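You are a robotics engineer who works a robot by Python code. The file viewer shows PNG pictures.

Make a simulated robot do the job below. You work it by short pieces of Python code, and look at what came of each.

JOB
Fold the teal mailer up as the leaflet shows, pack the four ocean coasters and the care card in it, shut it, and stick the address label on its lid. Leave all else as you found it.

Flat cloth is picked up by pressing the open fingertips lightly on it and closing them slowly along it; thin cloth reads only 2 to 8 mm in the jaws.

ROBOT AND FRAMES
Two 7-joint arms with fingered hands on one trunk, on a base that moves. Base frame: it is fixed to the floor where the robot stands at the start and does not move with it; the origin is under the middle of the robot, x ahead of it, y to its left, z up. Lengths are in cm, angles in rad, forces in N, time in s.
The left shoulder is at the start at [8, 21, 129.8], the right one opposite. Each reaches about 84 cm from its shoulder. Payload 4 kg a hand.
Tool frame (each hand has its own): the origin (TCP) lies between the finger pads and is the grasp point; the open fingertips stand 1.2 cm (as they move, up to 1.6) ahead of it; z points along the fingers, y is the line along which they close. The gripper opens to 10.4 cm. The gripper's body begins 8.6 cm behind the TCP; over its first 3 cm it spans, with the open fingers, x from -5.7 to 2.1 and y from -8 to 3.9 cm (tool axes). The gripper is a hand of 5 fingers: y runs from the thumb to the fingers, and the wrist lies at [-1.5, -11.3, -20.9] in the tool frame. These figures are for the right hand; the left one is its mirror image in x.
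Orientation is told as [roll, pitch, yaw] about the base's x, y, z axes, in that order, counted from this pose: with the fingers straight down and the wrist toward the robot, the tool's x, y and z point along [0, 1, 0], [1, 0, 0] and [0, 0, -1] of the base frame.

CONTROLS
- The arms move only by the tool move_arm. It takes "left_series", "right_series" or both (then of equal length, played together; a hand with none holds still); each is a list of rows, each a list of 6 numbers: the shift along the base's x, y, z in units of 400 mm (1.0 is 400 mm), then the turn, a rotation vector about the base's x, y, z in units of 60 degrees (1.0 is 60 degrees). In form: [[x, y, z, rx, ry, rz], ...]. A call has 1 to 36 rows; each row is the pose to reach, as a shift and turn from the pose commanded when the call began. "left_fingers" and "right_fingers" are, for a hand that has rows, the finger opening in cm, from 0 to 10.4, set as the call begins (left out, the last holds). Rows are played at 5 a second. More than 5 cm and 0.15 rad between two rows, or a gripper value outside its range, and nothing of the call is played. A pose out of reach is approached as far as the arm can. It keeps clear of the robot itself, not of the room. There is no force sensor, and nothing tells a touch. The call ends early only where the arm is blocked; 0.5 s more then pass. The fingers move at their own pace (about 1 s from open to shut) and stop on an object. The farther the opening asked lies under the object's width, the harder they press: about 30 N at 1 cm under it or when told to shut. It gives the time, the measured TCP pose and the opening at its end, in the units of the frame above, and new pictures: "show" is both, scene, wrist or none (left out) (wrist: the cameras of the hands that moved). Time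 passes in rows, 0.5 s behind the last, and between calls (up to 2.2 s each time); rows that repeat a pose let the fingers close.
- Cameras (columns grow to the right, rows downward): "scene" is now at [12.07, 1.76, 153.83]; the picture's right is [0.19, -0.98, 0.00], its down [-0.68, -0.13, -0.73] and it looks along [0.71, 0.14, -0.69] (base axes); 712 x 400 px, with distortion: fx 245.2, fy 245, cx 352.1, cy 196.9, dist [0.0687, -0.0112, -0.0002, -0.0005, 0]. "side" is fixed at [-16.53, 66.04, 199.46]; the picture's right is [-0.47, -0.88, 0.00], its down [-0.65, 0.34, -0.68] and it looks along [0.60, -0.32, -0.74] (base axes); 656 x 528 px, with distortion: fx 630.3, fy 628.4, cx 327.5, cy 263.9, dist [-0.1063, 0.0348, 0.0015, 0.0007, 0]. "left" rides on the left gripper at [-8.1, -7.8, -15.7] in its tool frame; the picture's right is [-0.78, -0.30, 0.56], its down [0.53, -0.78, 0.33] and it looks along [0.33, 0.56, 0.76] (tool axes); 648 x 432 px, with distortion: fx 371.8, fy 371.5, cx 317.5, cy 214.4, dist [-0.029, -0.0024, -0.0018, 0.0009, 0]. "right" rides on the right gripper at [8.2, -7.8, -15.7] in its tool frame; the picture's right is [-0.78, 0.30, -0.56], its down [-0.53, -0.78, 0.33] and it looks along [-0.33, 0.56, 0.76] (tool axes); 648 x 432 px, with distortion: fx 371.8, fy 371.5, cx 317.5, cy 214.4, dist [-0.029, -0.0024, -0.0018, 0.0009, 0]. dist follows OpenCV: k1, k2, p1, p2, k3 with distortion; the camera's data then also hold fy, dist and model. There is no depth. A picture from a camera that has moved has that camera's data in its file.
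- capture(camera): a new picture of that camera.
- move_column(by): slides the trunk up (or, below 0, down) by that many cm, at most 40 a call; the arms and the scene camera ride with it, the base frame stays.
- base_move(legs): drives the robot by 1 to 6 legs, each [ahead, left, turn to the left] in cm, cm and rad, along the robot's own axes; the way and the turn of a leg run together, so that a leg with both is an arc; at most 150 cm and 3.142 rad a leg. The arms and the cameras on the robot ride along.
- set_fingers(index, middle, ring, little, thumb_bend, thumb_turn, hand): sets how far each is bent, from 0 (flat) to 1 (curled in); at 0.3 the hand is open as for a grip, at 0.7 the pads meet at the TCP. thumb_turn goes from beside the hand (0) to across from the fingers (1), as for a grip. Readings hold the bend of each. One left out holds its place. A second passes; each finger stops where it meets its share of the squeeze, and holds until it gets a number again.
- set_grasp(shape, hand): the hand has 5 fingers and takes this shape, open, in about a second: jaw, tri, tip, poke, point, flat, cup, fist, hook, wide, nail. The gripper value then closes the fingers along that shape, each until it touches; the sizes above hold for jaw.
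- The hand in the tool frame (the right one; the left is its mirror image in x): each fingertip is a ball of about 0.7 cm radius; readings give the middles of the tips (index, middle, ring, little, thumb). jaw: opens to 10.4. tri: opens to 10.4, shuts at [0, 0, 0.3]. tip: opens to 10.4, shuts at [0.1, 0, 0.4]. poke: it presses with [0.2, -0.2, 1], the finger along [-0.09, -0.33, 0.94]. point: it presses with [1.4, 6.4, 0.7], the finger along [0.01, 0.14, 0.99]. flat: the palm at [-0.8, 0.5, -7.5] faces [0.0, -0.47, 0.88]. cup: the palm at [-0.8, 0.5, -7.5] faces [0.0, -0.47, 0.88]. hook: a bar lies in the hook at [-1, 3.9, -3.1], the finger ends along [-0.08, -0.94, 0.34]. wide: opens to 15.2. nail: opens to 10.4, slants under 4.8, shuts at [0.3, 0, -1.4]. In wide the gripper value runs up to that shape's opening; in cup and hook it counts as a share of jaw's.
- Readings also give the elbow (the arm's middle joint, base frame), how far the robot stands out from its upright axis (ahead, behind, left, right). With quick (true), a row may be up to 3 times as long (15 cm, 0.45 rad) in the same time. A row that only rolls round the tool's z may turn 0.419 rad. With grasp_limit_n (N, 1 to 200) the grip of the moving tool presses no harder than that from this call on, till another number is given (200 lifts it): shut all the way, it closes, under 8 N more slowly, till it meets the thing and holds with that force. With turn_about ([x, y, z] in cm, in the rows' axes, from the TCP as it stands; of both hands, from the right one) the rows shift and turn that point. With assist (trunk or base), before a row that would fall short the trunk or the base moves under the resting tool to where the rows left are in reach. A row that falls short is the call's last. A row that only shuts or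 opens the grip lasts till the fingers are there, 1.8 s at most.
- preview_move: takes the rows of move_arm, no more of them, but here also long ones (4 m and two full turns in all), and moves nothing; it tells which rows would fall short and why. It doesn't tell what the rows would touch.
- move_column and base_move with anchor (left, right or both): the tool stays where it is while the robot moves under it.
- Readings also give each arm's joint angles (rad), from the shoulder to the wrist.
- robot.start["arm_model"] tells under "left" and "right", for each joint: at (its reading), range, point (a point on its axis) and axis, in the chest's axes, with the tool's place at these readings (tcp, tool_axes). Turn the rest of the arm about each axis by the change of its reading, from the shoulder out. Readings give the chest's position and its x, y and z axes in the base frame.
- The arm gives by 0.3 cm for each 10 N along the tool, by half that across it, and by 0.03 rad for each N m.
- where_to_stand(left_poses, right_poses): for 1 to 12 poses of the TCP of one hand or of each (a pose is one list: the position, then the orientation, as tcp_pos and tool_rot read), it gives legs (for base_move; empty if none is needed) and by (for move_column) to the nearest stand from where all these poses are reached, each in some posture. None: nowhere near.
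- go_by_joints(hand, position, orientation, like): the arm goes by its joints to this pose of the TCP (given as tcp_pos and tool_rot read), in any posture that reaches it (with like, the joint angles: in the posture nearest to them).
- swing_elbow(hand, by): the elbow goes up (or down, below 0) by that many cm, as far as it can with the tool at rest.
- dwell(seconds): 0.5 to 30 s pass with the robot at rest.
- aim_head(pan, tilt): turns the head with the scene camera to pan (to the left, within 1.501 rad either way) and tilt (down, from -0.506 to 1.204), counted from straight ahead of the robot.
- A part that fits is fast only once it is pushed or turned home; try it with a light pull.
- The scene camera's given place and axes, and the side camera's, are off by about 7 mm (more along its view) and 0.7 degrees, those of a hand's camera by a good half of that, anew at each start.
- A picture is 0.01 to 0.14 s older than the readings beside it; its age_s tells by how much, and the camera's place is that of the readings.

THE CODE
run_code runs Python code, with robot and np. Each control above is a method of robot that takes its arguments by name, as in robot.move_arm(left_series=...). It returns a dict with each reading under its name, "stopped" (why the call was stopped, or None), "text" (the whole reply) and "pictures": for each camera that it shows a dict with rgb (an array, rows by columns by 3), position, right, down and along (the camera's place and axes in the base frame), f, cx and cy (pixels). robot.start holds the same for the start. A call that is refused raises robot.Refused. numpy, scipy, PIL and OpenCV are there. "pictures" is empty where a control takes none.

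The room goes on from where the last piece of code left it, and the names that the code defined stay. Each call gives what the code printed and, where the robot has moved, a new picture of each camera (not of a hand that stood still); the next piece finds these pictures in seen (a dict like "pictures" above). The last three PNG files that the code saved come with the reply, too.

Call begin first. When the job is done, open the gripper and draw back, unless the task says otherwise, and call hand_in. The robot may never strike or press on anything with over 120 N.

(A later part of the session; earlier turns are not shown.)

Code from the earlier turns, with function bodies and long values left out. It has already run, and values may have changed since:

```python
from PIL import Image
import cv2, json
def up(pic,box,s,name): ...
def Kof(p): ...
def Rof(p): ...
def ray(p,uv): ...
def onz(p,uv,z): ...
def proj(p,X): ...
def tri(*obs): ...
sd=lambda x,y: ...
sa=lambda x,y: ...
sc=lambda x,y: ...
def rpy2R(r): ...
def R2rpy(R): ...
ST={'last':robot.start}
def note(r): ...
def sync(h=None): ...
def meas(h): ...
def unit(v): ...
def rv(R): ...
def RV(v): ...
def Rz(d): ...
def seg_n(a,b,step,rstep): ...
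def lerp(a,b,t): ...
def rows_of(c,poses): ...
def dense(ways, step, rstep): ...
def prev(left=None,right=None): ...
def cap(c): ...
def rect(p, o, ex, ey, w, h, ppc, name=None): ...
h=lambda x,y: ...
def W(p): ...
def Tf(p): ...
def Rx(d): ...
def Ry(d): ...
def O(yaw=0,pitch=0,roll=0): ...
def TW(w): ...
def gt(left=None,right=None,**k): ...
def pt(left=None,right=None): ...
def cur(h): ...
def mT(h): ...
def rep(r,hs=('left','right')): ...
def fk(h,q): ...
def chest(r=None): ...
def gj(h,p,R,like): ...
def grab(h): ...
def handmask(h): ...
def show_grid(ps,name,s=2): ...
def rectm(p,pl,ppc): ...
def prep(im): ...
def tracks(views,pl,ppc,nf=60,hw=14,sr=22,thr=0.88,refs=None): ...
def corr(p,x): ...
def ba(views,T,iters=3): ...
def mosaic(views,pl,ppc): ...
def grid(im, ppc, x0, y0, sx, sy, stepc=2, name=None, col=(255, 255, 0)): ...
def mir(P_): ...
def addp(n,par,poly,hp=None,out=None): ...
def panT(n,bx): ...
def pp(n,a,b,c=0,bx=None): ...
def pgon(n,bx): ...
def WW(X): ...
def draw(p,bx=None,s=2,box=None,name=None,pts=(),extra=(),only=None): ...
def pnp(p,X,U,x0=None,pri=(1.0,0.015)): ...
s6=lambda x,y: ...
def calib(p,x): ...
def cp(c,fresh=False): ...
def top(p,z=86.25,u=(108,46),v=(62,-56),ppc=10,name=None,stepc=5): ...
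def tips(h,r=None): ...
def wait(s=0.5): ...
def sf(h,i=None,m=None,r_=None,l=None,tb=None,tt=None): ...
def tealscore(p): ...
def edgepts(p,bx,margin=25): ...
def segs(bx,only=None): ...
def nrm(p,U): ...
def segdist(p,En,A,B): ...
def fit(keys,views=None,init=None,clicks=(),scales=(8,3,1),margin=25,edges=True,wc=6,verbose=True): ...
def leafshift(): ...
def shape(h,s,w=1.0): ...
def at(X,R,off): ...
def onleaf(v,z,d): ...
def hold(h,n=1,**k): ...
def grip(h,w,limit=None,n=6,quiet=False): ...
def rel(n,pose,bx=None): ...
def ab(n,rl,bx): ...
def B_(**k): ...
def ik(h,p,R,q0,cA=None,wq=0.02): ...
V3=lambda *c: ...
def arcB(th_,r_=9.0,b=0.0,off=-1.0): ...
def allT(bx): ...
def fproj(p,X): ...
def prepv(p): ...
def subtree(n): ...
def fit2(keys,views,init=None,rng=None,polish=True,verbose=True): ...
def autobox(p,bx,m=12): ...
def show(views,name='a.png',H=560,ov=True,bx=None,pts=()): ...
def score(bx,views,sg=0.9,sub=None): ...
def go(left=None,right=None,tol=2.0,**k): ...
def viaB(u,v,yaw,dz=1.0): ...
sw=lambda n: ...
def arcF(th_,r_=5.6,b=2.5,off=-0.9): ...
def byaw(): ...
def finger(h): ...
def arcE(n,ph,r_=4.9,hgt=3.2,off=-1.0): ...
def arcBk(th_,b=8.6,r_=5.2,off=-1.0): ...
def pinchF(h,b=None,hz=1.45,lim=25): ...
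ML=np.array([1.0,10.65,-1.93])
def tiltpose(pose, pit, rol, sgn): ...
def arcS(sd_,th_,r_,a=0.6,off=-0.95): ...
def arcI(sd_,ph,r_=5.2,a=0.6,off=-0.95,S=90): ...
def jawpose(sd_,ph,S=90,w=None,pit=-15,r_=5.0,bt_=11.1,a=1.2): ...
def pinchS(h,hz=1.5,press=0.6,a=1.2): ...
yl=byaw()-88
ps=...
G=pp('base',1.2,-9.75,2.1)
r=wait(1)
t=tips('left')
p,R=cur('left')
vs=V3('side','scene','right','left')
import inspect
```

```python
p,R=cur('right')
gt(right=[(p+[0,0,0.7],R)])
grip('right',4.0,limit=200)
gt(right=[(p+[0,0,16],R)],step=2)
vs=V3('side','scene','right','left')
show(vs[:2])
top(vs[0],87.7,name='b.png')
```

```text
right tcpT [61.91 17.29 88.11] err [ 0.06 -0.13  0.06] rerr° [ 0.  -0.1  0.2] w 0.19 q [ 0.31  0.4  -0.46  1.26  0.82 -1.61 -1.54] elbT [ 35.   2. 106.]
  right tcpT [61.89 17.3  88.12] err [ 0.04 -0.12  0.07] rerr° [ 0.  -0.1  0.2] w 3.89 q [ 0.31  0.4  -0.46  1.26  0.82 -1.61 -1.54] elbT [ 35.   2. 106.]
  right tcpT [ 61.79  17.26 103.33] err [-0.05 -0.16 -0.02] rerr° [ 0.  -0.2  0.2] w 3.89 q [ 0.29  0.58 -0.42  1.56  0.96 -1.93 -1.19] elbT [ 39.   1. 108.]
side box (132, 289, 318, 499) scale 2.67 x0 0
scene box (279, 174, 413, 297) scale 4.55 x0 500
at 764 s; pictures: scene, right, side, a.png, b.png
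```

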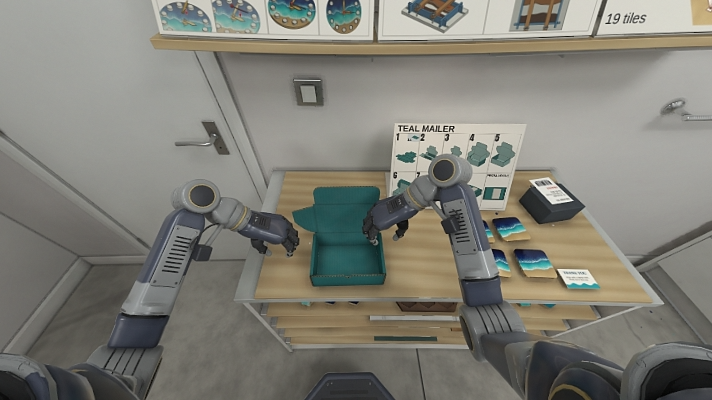

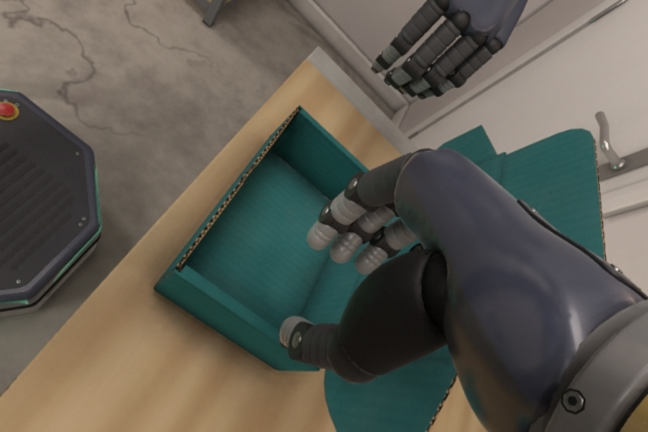

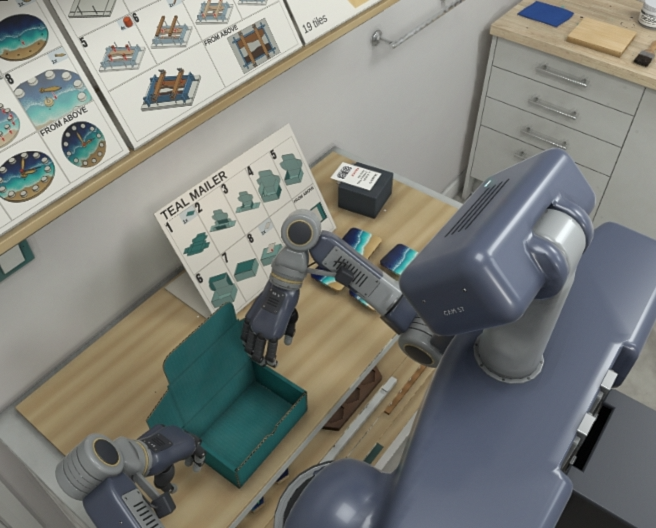

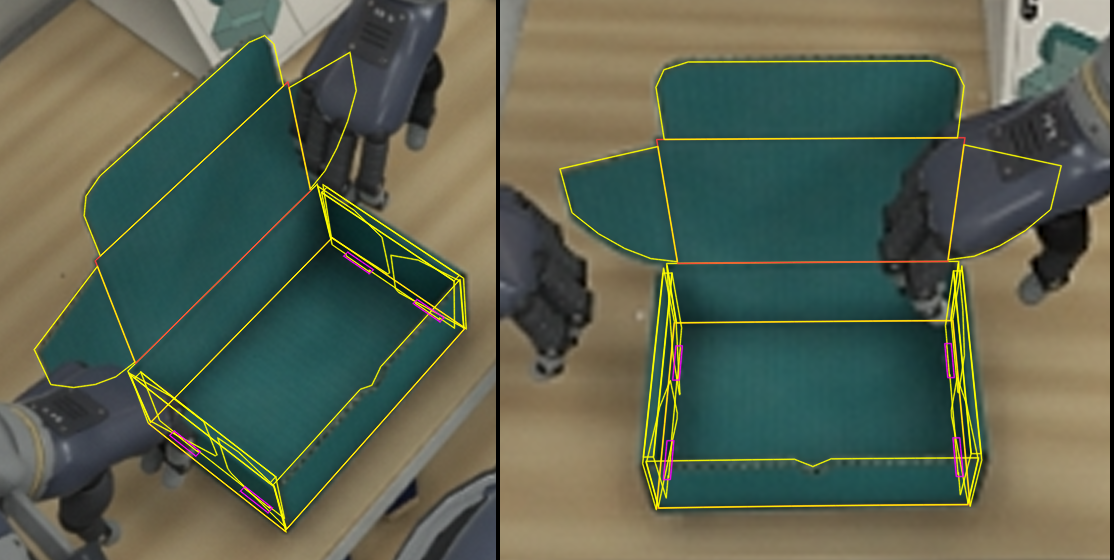

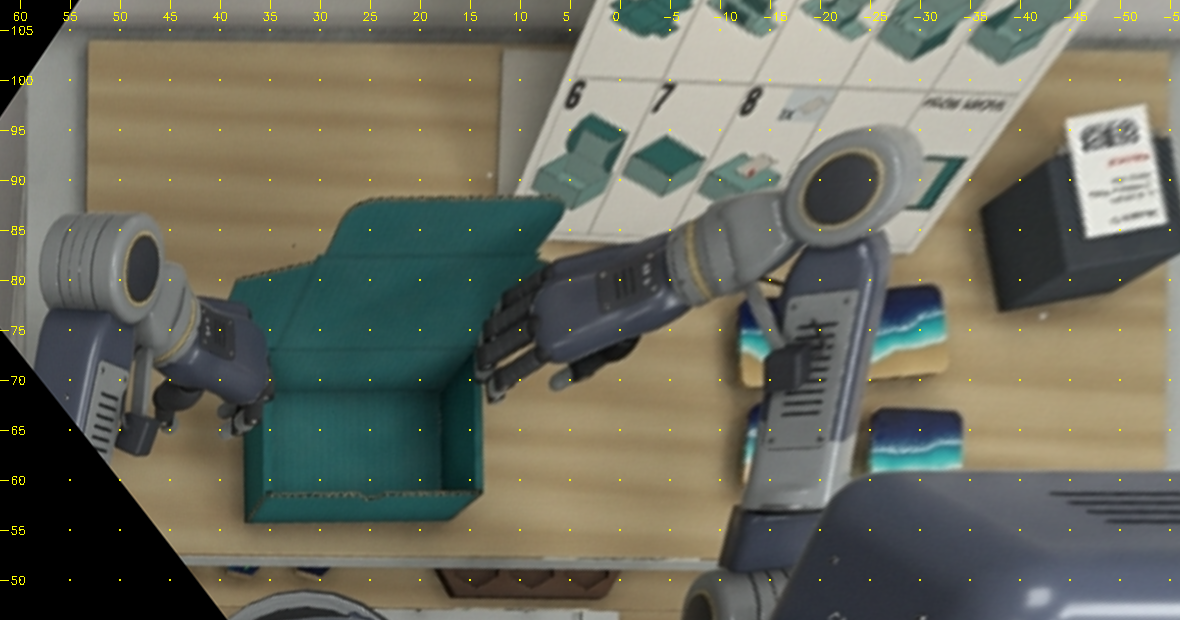

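```python
gt(right=[((58,5,108),O(60)),((54,-14,106),O(0))],step=3)
r=robot.aim_head(pan=-0.6,tilt=0.85);note(r)
vs=V3('side','scene','right')
PC1=vs
up(vs[2],(0,0,648,432),2,'a.png')
up(vs[1],(200,100,520,300),4,'b.png')
```

```text
right tcpT [ 53.87 -14.23 105.92] err [-0.13 -0.23 -0.08] rerr° [ 0.1  0.1 -0.1] w 3.89 q [ 1.44  0.37 -0.62  2.03  0.67 -1.76 -0.48] elbT [ 26.  -3. 105.]
at 769 s; pictures: scene, right, side, a.png, b.png
```

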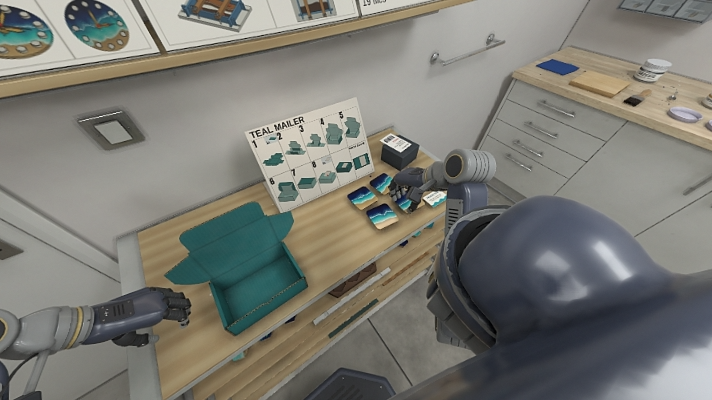

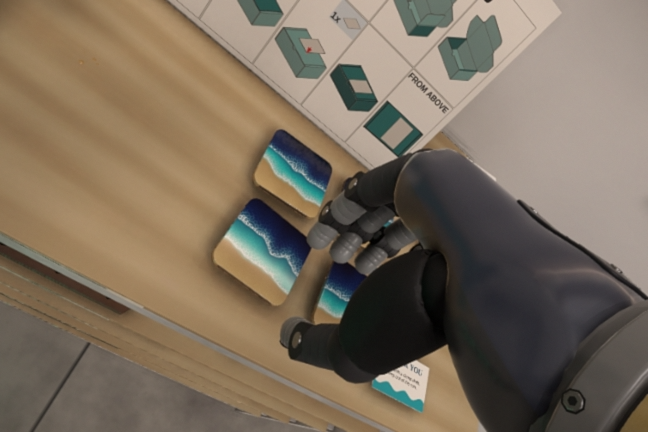

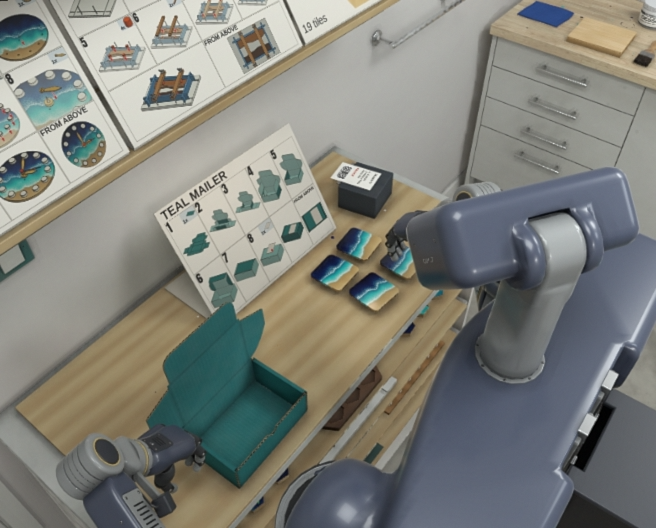

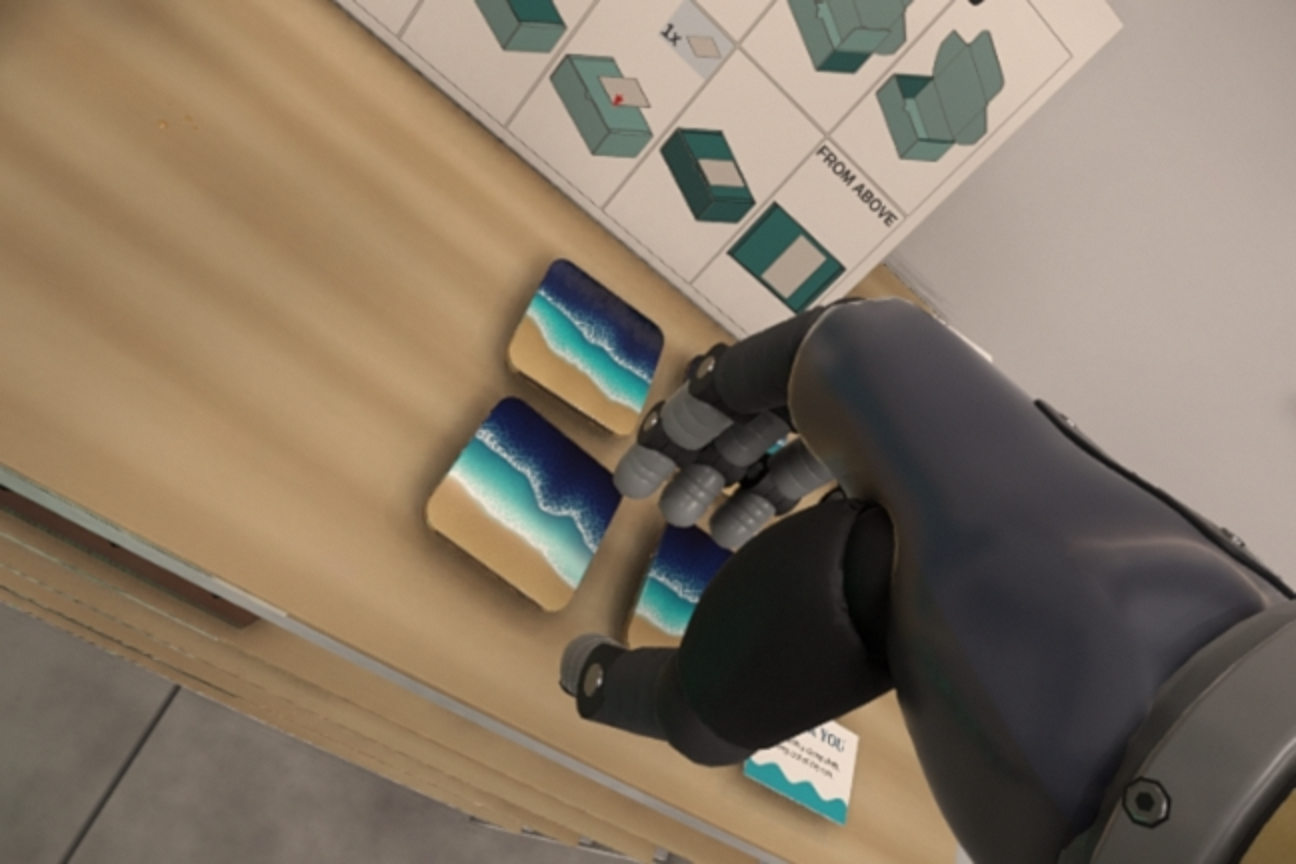

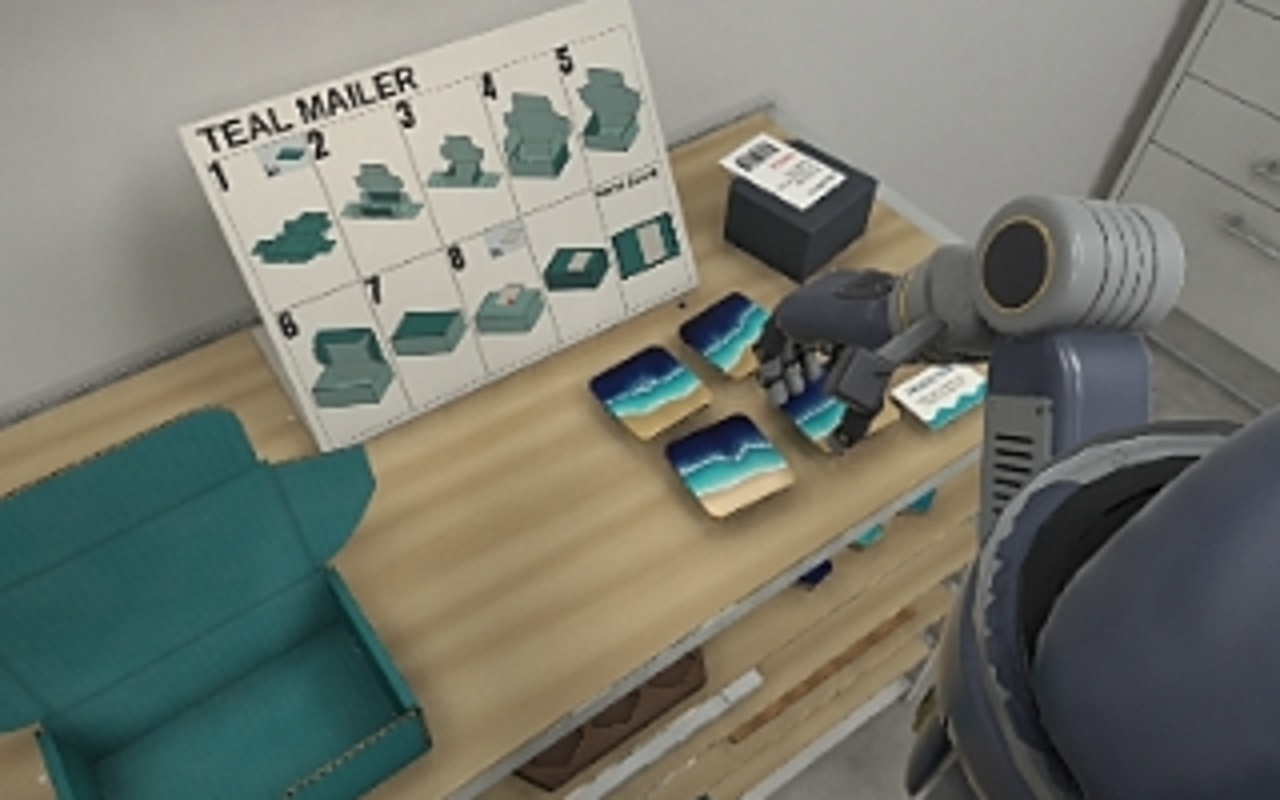

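```python
gt(left=[((54,48,108),O(-60)),((46,50,110),O(-30))],step=3)
R=O(-25,-30)
CAMR=np.array([8.2,-7.8,-15.7])
p=np.array([58,-2,97.])
print(p+R@CAMR,R@np.array([-0.33,0.56,0.76]),p+R@np.array([-1.5,-11.3,-20.9]))
pt(right=[((56,-4,104),O(-10,-15)),(p,R)])
```

```text
left tcpT [ 46.06  50.22 109.94] err [ 0.06  0.22 -0.06] rerr° [ 0.5  0.1 -0. ] w 3.48 q [ 1.83  0.29 -1.21  2.52  0.95 -2.01 -0.41] elbT [ 22.  55. 105.]
[ 48.23  11.6  106.7 ] [ 0.64 -0.66 -0.38] [ 39.03   5.19 109.45]
every row is in reach
right fingertips at the last pose, as now bent (base frame): [[55.8, 23.6, 98.0], [55.8, 22.0, 98.0], [55.7, 20.3, 98.4], [55.3, 18.8, 99.5], [51.0, 23.0, 95.3]]
at 772 s; pictures: scene, left, side
```

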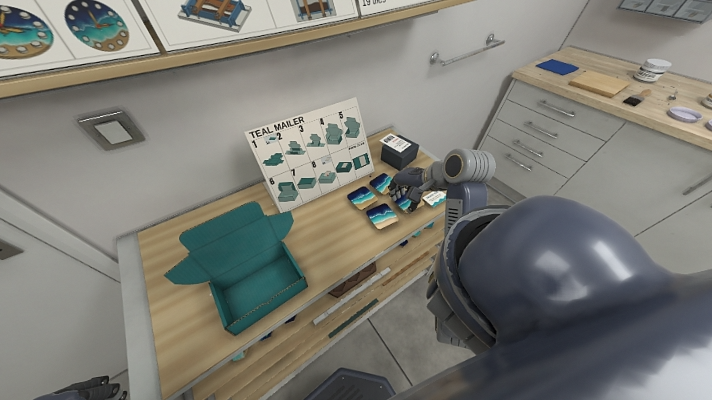

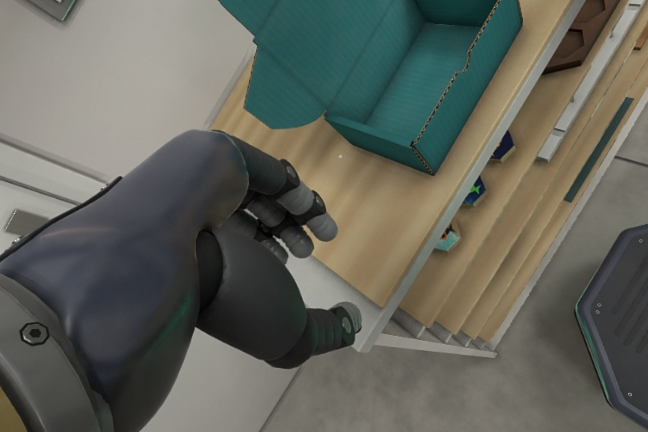

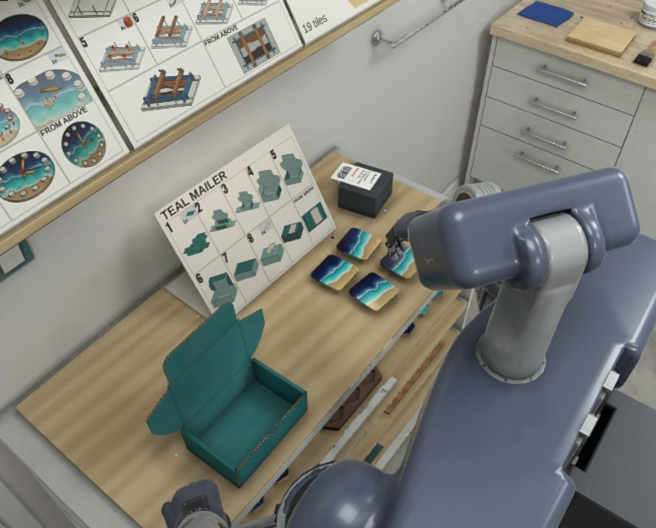

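```python
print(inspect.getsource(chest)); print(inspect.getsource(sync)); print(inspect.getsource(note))
r=robot.base_move(legs=[[0,-20,0]]);note(r);sync()
print(r['text'][:1500])
print(chest())
print(cur('right'),cur('left'))
```

```text
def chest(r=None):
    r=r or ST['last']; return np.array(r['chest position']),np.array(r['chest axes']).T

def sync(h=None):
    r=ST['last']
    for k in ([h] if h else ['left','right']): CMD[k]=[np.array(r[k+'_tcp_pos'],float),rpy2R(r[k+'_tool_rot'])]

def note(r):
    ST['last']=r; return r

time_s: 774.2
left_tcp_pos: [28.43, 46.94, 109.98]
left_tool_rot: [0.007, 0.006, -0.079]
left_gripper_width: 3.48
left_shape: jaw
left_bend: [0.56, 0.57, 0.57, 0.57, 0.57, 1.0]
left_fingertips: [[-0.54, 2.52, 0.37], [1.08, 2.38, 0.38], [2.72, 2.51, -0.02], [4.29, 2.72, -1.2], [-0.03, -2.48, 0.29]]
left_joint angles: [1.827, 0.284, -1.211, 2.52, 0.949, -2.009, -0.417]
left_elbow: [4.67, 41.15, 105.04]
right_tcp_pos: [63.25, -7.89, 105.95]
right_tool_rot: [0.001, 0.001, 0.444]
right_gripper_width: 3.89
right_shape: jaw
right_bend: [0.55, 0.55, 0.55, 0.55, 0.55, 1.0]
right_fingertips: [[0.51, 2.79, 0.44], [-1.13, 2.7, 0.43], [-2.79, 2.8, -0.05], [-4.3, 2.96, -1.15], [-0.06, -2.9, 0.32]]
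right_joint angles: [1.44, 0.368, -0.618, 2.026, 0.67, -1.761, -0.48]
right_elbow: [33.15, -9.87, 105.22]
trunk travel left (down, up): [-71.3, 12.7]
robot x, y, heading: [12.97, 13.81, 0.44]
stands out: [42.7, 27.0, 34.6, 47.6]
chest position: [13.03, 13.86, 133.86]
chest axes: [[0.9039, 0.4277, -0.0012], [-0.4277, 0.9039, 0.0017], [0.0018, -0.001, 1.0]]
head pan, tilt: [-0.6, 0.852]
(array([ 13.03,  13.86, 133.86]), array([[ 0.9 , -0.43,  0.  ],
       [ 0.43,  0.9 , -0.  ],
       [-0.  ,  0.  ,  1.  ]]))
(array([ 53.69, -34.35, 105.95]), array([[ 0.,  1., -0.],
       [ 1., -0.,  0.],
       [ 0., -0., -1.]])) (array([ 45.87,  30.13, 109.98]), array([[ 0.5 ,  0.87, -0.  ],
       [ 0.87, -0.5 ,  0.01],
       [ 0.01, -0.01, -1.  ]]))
at 774 s; pictures: scene, right, left, side
```

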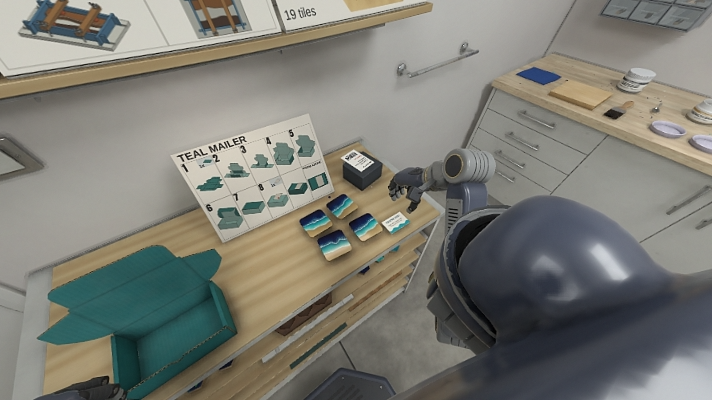

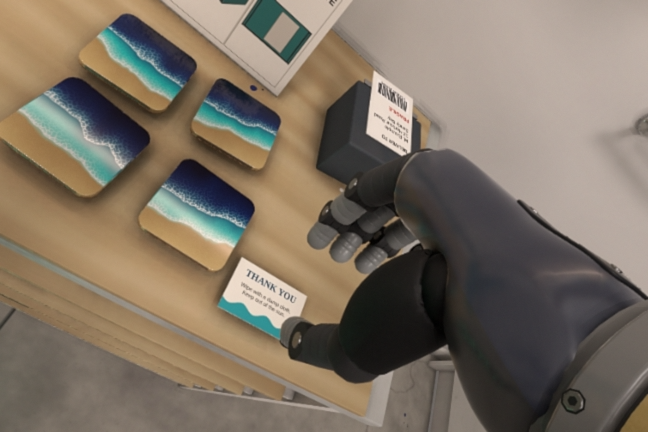

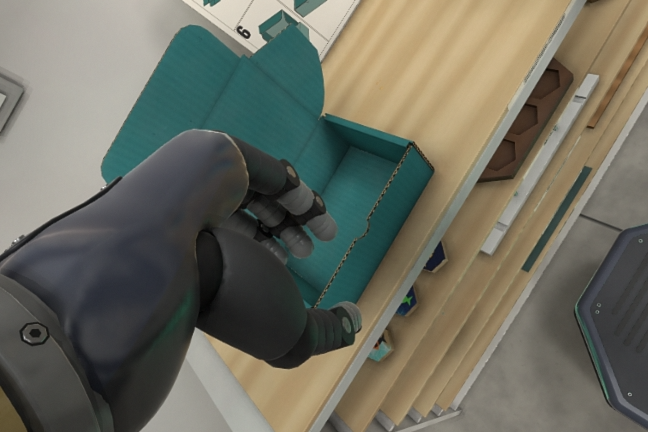

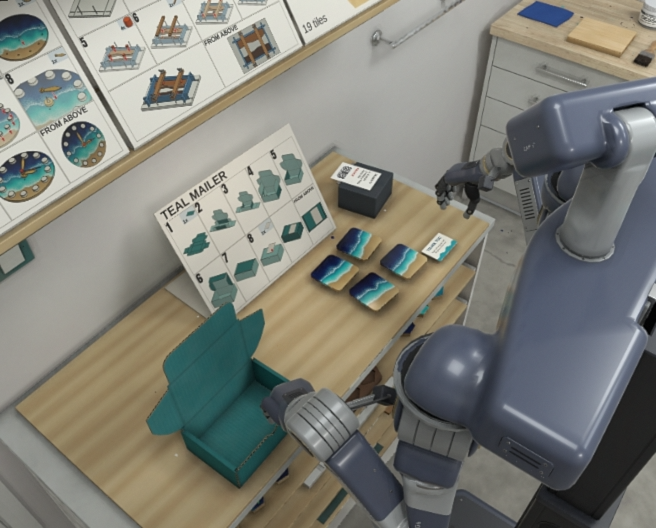

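```python
PC2=V3('side','scene','right')
gt(right=[((53,-32,100),O(10,-20)),((53,-30,93),O(20,-45))],step=3)
PC3=V3('right')
up(PC3[0],(0,0,648,432),2,'a.png')
def T_rect(p,z,u,v,ppc=20): return rect(p,W([u[0],v[0],z]),W([0,-1,0]),W([-1,0,0]),v[0]-v[1],u[0]-u[1],ppc)
def hs(pa,pb,c,h=3.0,zs=np.arange(86.2,90,0.1)):
    out=[]
    for z in zs:
        A=T_rect(pa,z,(c[0]+h,c[0]-h),(c[1]+h,c[1]-h)).astype(float);Bm=T_rect(pb,z,(c[0]+h,c[0]-h),(c[1]+h,c[1]-h)).astype(float)
        A-=A.mean((0,1));Bm-=Bm.mean((0,1));out.append((A*Bm).sum()/np.sqrt((A*A).sum()*(Bm*Bm).sum()))
    i=int(np.argmax(out));return round(zs[i],2),round(out[i],3)
for c in [(74,-16.5),(74.5,-28),(62.5,-17.3),(62.3,-29.8),(58.5,-39.4)]:
    print(c,hs(PC2[2],PC3[0],c,2.5),hs(PC2[2],PC2[0],c,2.5),hs(PC2[2],PC1[2],c,2.5))
top(PC2[2],87.7,u=(84,52),v=(-8,-48),ppc=28,name='b.png',stepc=2)
```

```text
right tcpT [ 53.13 -29.81  93.  ] err [0.13 0.19 0.  ] rerr° [-0.3 -0.3  0.1] w 3.89 q [ 1.55 -0.06 -0.22  1.42  1.4  -1.65 -1.8 ] elbT [ 25. -10. 104.]
(74, -16.5) (np.float64(88.1), np.float64(0.811)) (np.float64(87.9), np.float64(0.955)) (np.float64(88.2), np.float64(0.991))
(74.5, -28) (np.float64(88.1), np.float64(0.862)) (np.float64(87.9), np.float64(0.969)) (np.float64(89.9), np.float64(0.342))
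(62.5, -17.3) (np.float64(88.1), np.float64(0.733)) (np.float64(89.9), np.float64(0.806)) (np.float64(89.9), np.float64(0.802))
(62.3, -29.8) (np.float64(88.1), np.float64(0.876)) (np.float64(87.9), np.float64(0.922)) (np.float64(86.2), np.float64(0.181))
(58.5, -39.4) (np.float64(87.6), np.float64(0.323)) (np.float64(87.7), np.float64(0.769)) (np.float64(89.9), np.float64(0.53))
at 776 s; pictures: scene, right, side, a.png, b.png
```

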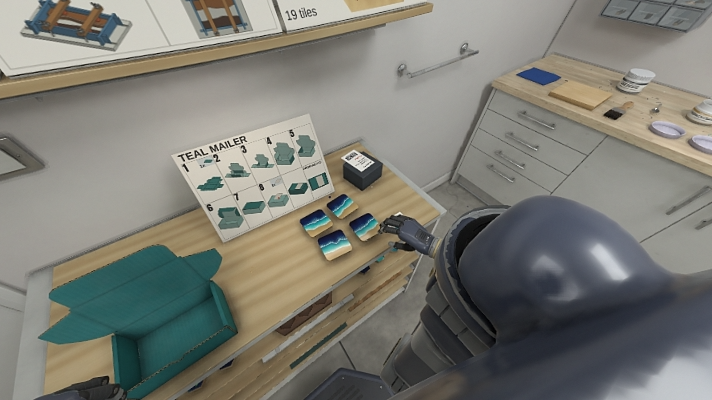

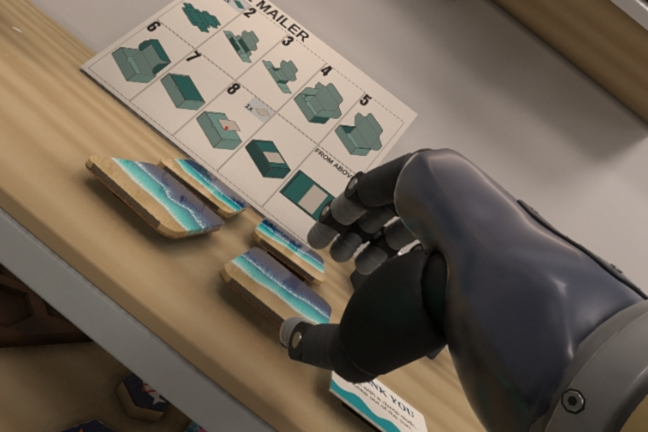

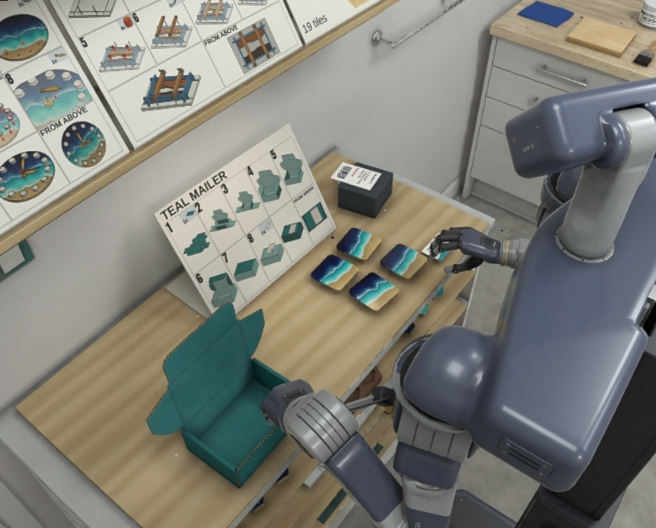

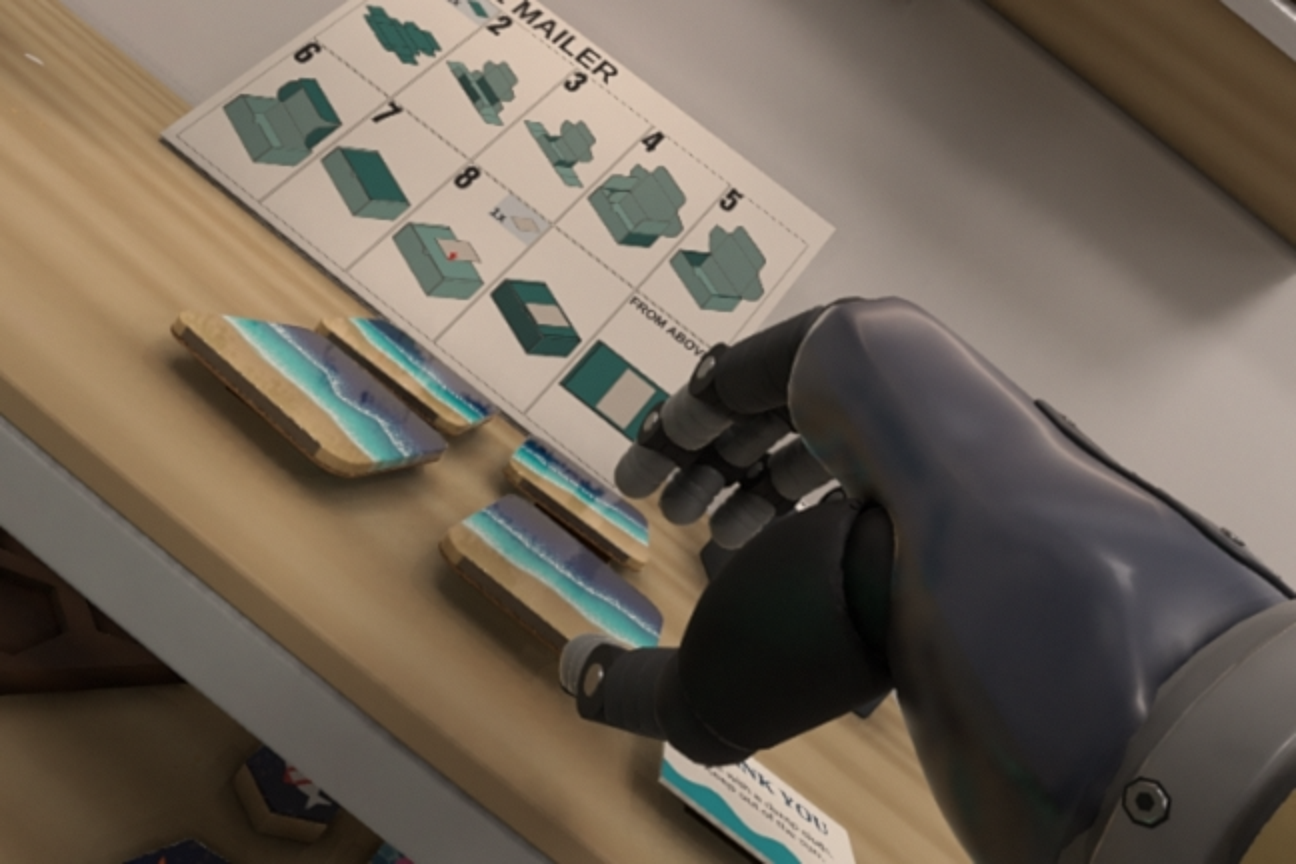

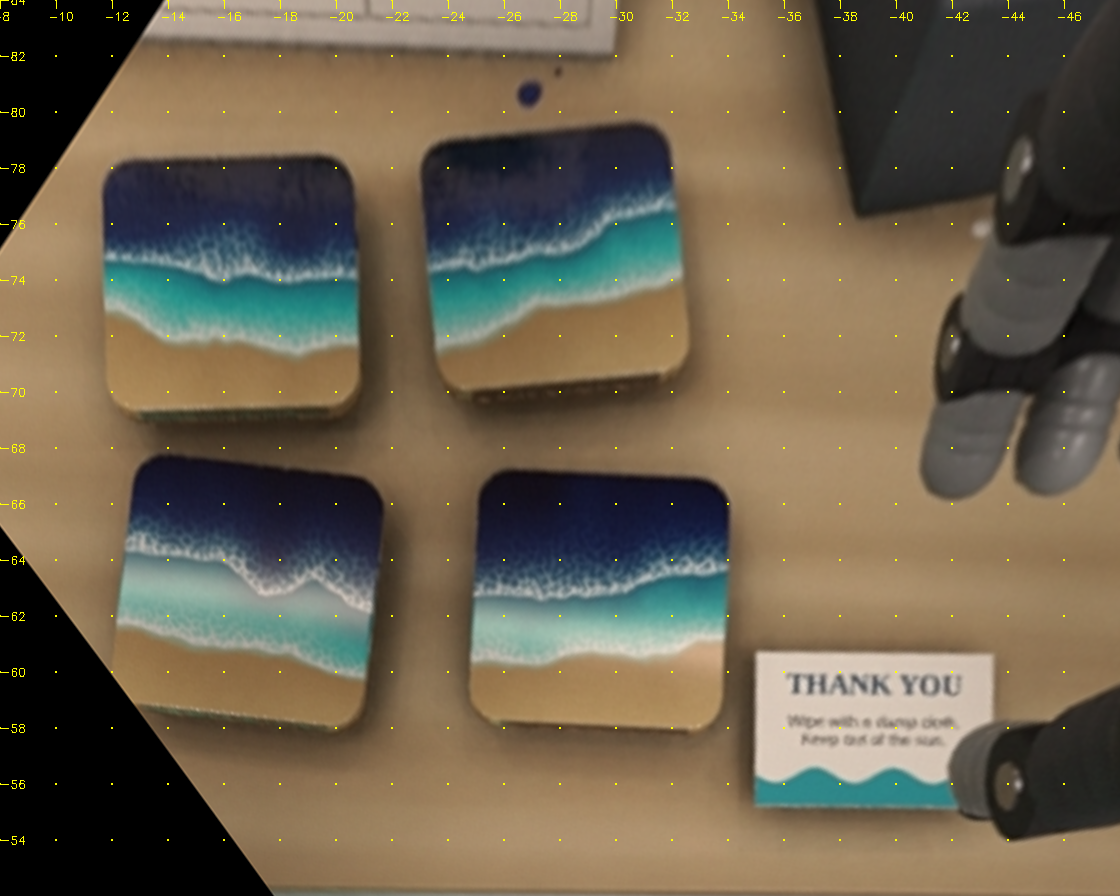

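```python
gt(right=[((53,-32,100),O(10,-20)),((58,-28,104),O(0,0))],step=3)
PC4=V3('right')
grip('right',10.4)
def sq(c,yaw,hw=4.5,hh=None):
    hh=hh or hw
    return [np.array([c[0],c[1],0])+Rz(yaw)@np.array([a*hh,b*hw,0]) for a,b in((1,1),(1,-1),(-1,-1),(-1,1))]
def topov(p,z,u,v,ppc,sqs,name=None):
    im=np.ascontiguousarray(T_rect(p,z,u,v,ppc))
    for s in sqs:
        P=np.array([[(v[0]-q[1])*ppc,(u[0]-q[0])*ppc] for q in s])
        cv2.polylines(im,[np.round(P*16).astype(np.int32)],True,(255,0,0),1,cv2.LINE_AA,4)
    im=grid(im,ppc,v[0],u[0],-1,-1,2,None)
    if name: Image.fromarray(np.array(im)).save(name)
    return im
CO={'NL':((62.65,-17.0),-7),'FL':((73.6,-16.3),1.5),'NR':((62.35,-29.35),-2.5),'FR':((74.4,-27.7),6)}
S_=[sq(*v) for v in CO.values()]
topov(PC4[0],88.1,(82,52),(-9,-46),28,S_,'a.png');topov(PC2[2],88.1,(82,52),(-9,-46),28,S_,'b.png');
```

```text
right tcpT [ 58.25 -27.7  103.95] err [ 0.25  0.3  -0.05] rerr° [-0.2 -0.   0.1] w 3.89 q [ 1.12  0.24 -0.55  2.06  0.44 -1.67 -0.37] elbT [ 27. -20. 105.]
  right tcpT [ 58.19 -27.72 103.95] err [ 0.19  0.28 -0.05] rerr° [-0.2  0.1  0.2] w 9.71 q [ 1.12  0.24 -0.55  2.06  0.45 -1.67 -0.37] elbT [ 27. -19. 104.]
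at 784 s; pictures: scene, right, side, a.png, b.png
```

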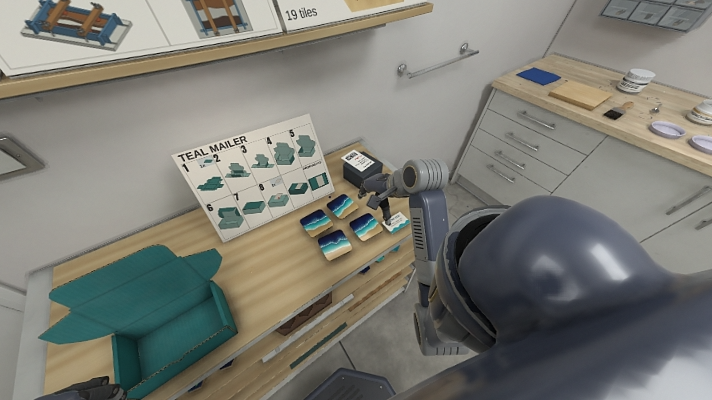

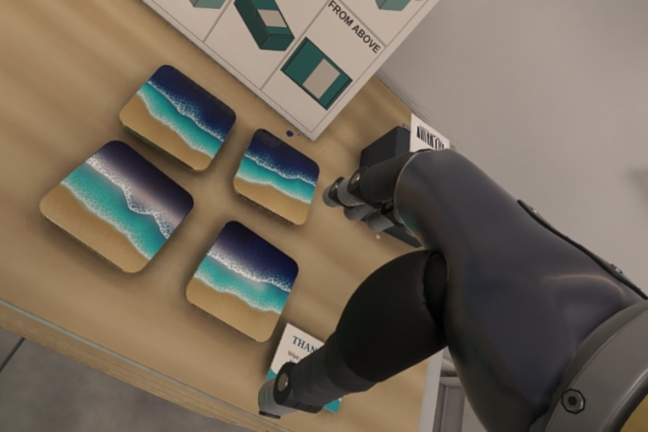

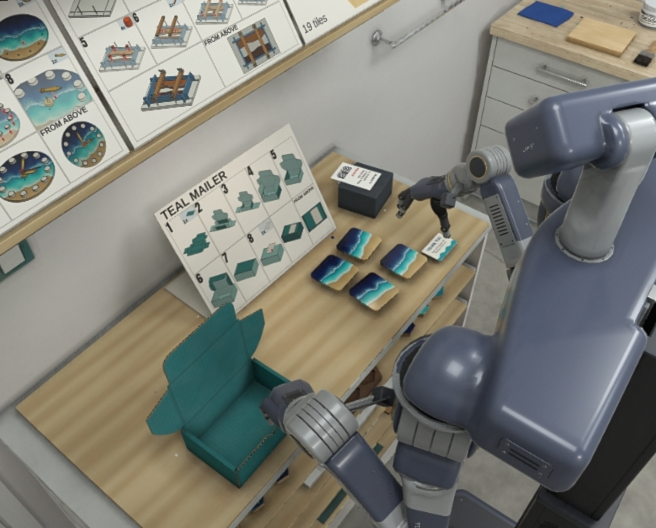

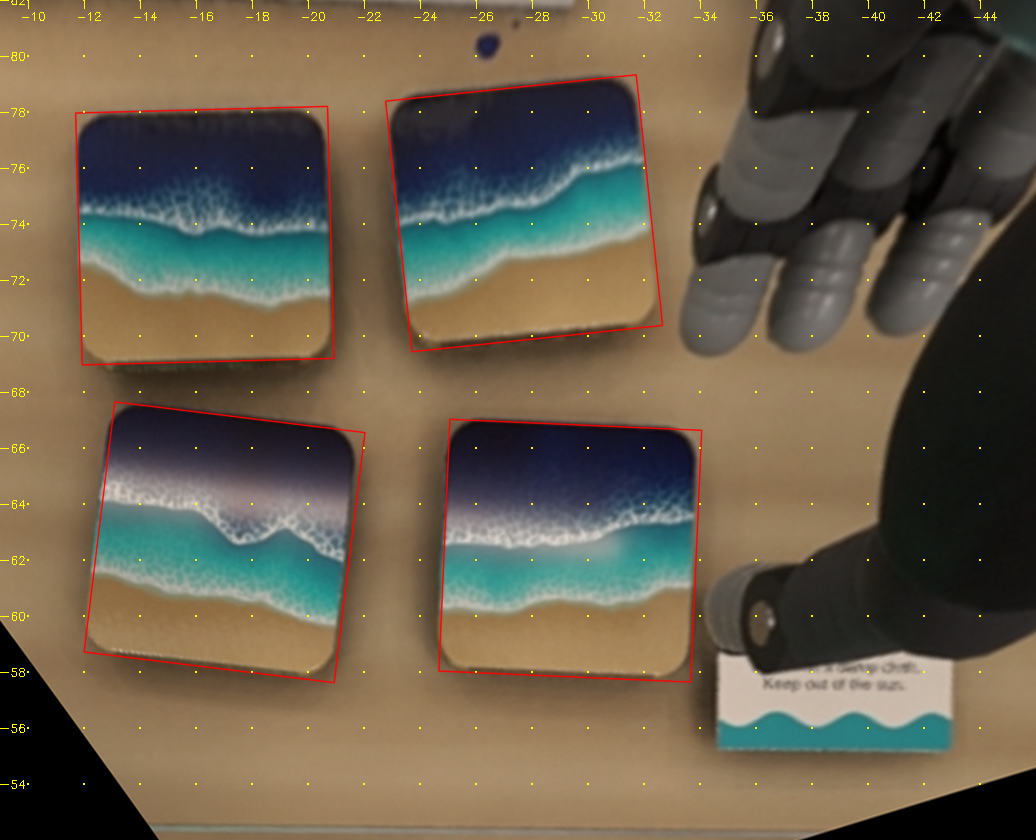

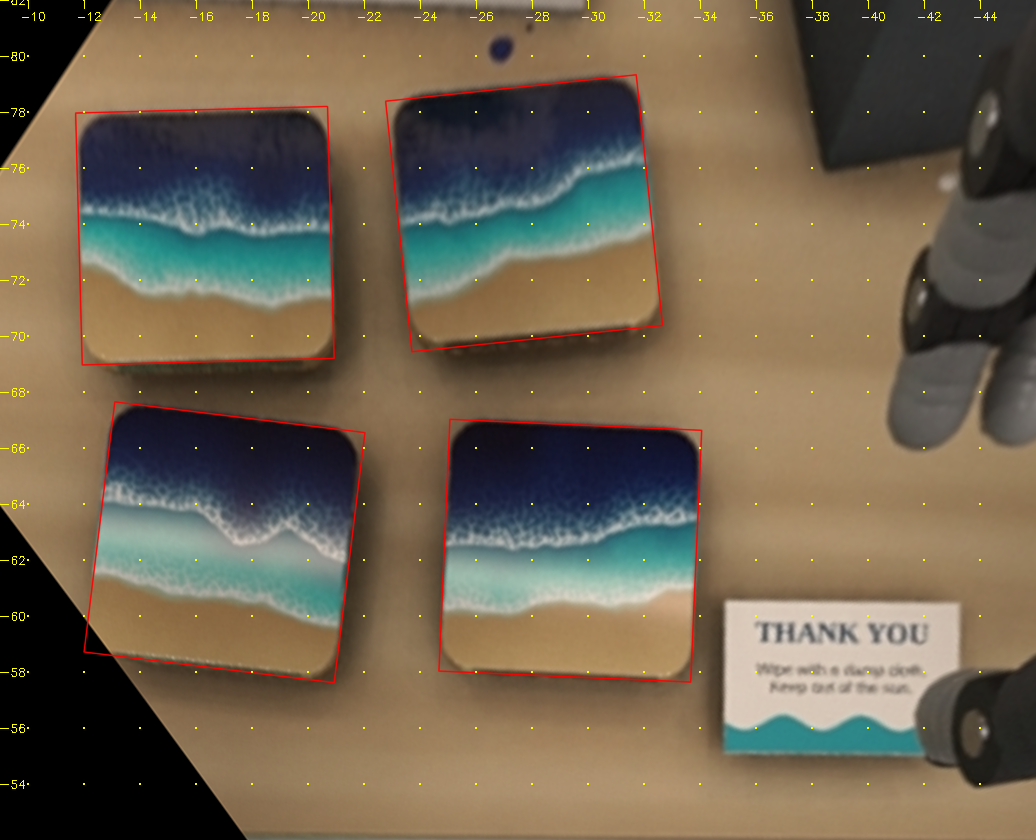

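```python
CO={'NL':((62.6,-16.95),-7),'FL':((73.6,-16.3),1.3),'NR':((62.3,-29.3),-2.3),'FR':((74.4,-27.7),6)}
def cpose(c,yaw,z,x=-0.4):
    R=O(yaw);return at([c[0],c[1],z],R,[x,0,0])
pt(right=[cpose(CO['NL'][0],83,100),cpose(CO['NL'][0],83,88),cpose(CO['NL'][0],83,101),cpose((63.15,27),90,101),cpose((63.15,27),90,87.5)])
gt(left=[((50,50,110),O(-50))],right=[cpose((60,-22),45,102),cpose(CO['NL'][0],83,100)],step=3)
gt(right=[cpose(CO['NL'][0],83,90.5)],step=2)
wait(0.5)
print(tips('right'))
v=V3('right','scene','side')
def marks(p,pts,s=2,box=None,name='a.png'):
    return draw(p,s=s,box=box,name=name,pts=pts,only=[])
tp=np.array(tips('right'))
marks(v[0],list(tp)+[[*q[:2],88.1] for q in sq(*CO['NL'])]);
```

```text
every row is in reach
right fingertips at the last pose, as now bent (base frame): [[42.0, 56.4, 87.1], [43.5, 57.4, 87.0], [45.0, 58.1, 87.3], [46.4, 58.5, 89.4], [47.6, 46.2, 87.3]]
  left tcpT [ 50.12  49.91 110.06] err [ 0.12 -0.09  0.06] rerr° [-0.3 -0.1  0.1] w 3.48 q [ 1.67  0.84 -0.87  1.7   1.45 -1.93 -1.05] elbT [ 22.  49. 113.]
  right tcpT [ 59.82 -21.57 101.94] err [ 0.11  0.15 -0.06] rerr° [-0.1 -0.2  0. ] w 9.71 q [ 1.04  0.39 -0.6   1.82  0.85 -1.77 -0.9 ] elbT [ 29. -23. 106.]
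  right tcpT [ 62.3  -16.75  90.27] err [ 0.09  0.15 -0.23] rerr° [-0.1  0.2  0.1] w 9.71 q [ 0.88  0.49 -0.77  1.3   0.99 -1.66 -1.53] elbT [ 32. -25. 107.]
[[ 62.42 -10.99  90.04]
 [ 64.14 -11.03  89.91]
 [ 65.74 -11.28  90.26]
 [ 67.26 -11.61  92.16]
 [ 61.6  -22.65  90.24]]
at 792 s; pictures: scene, right, left, side, a.png
```

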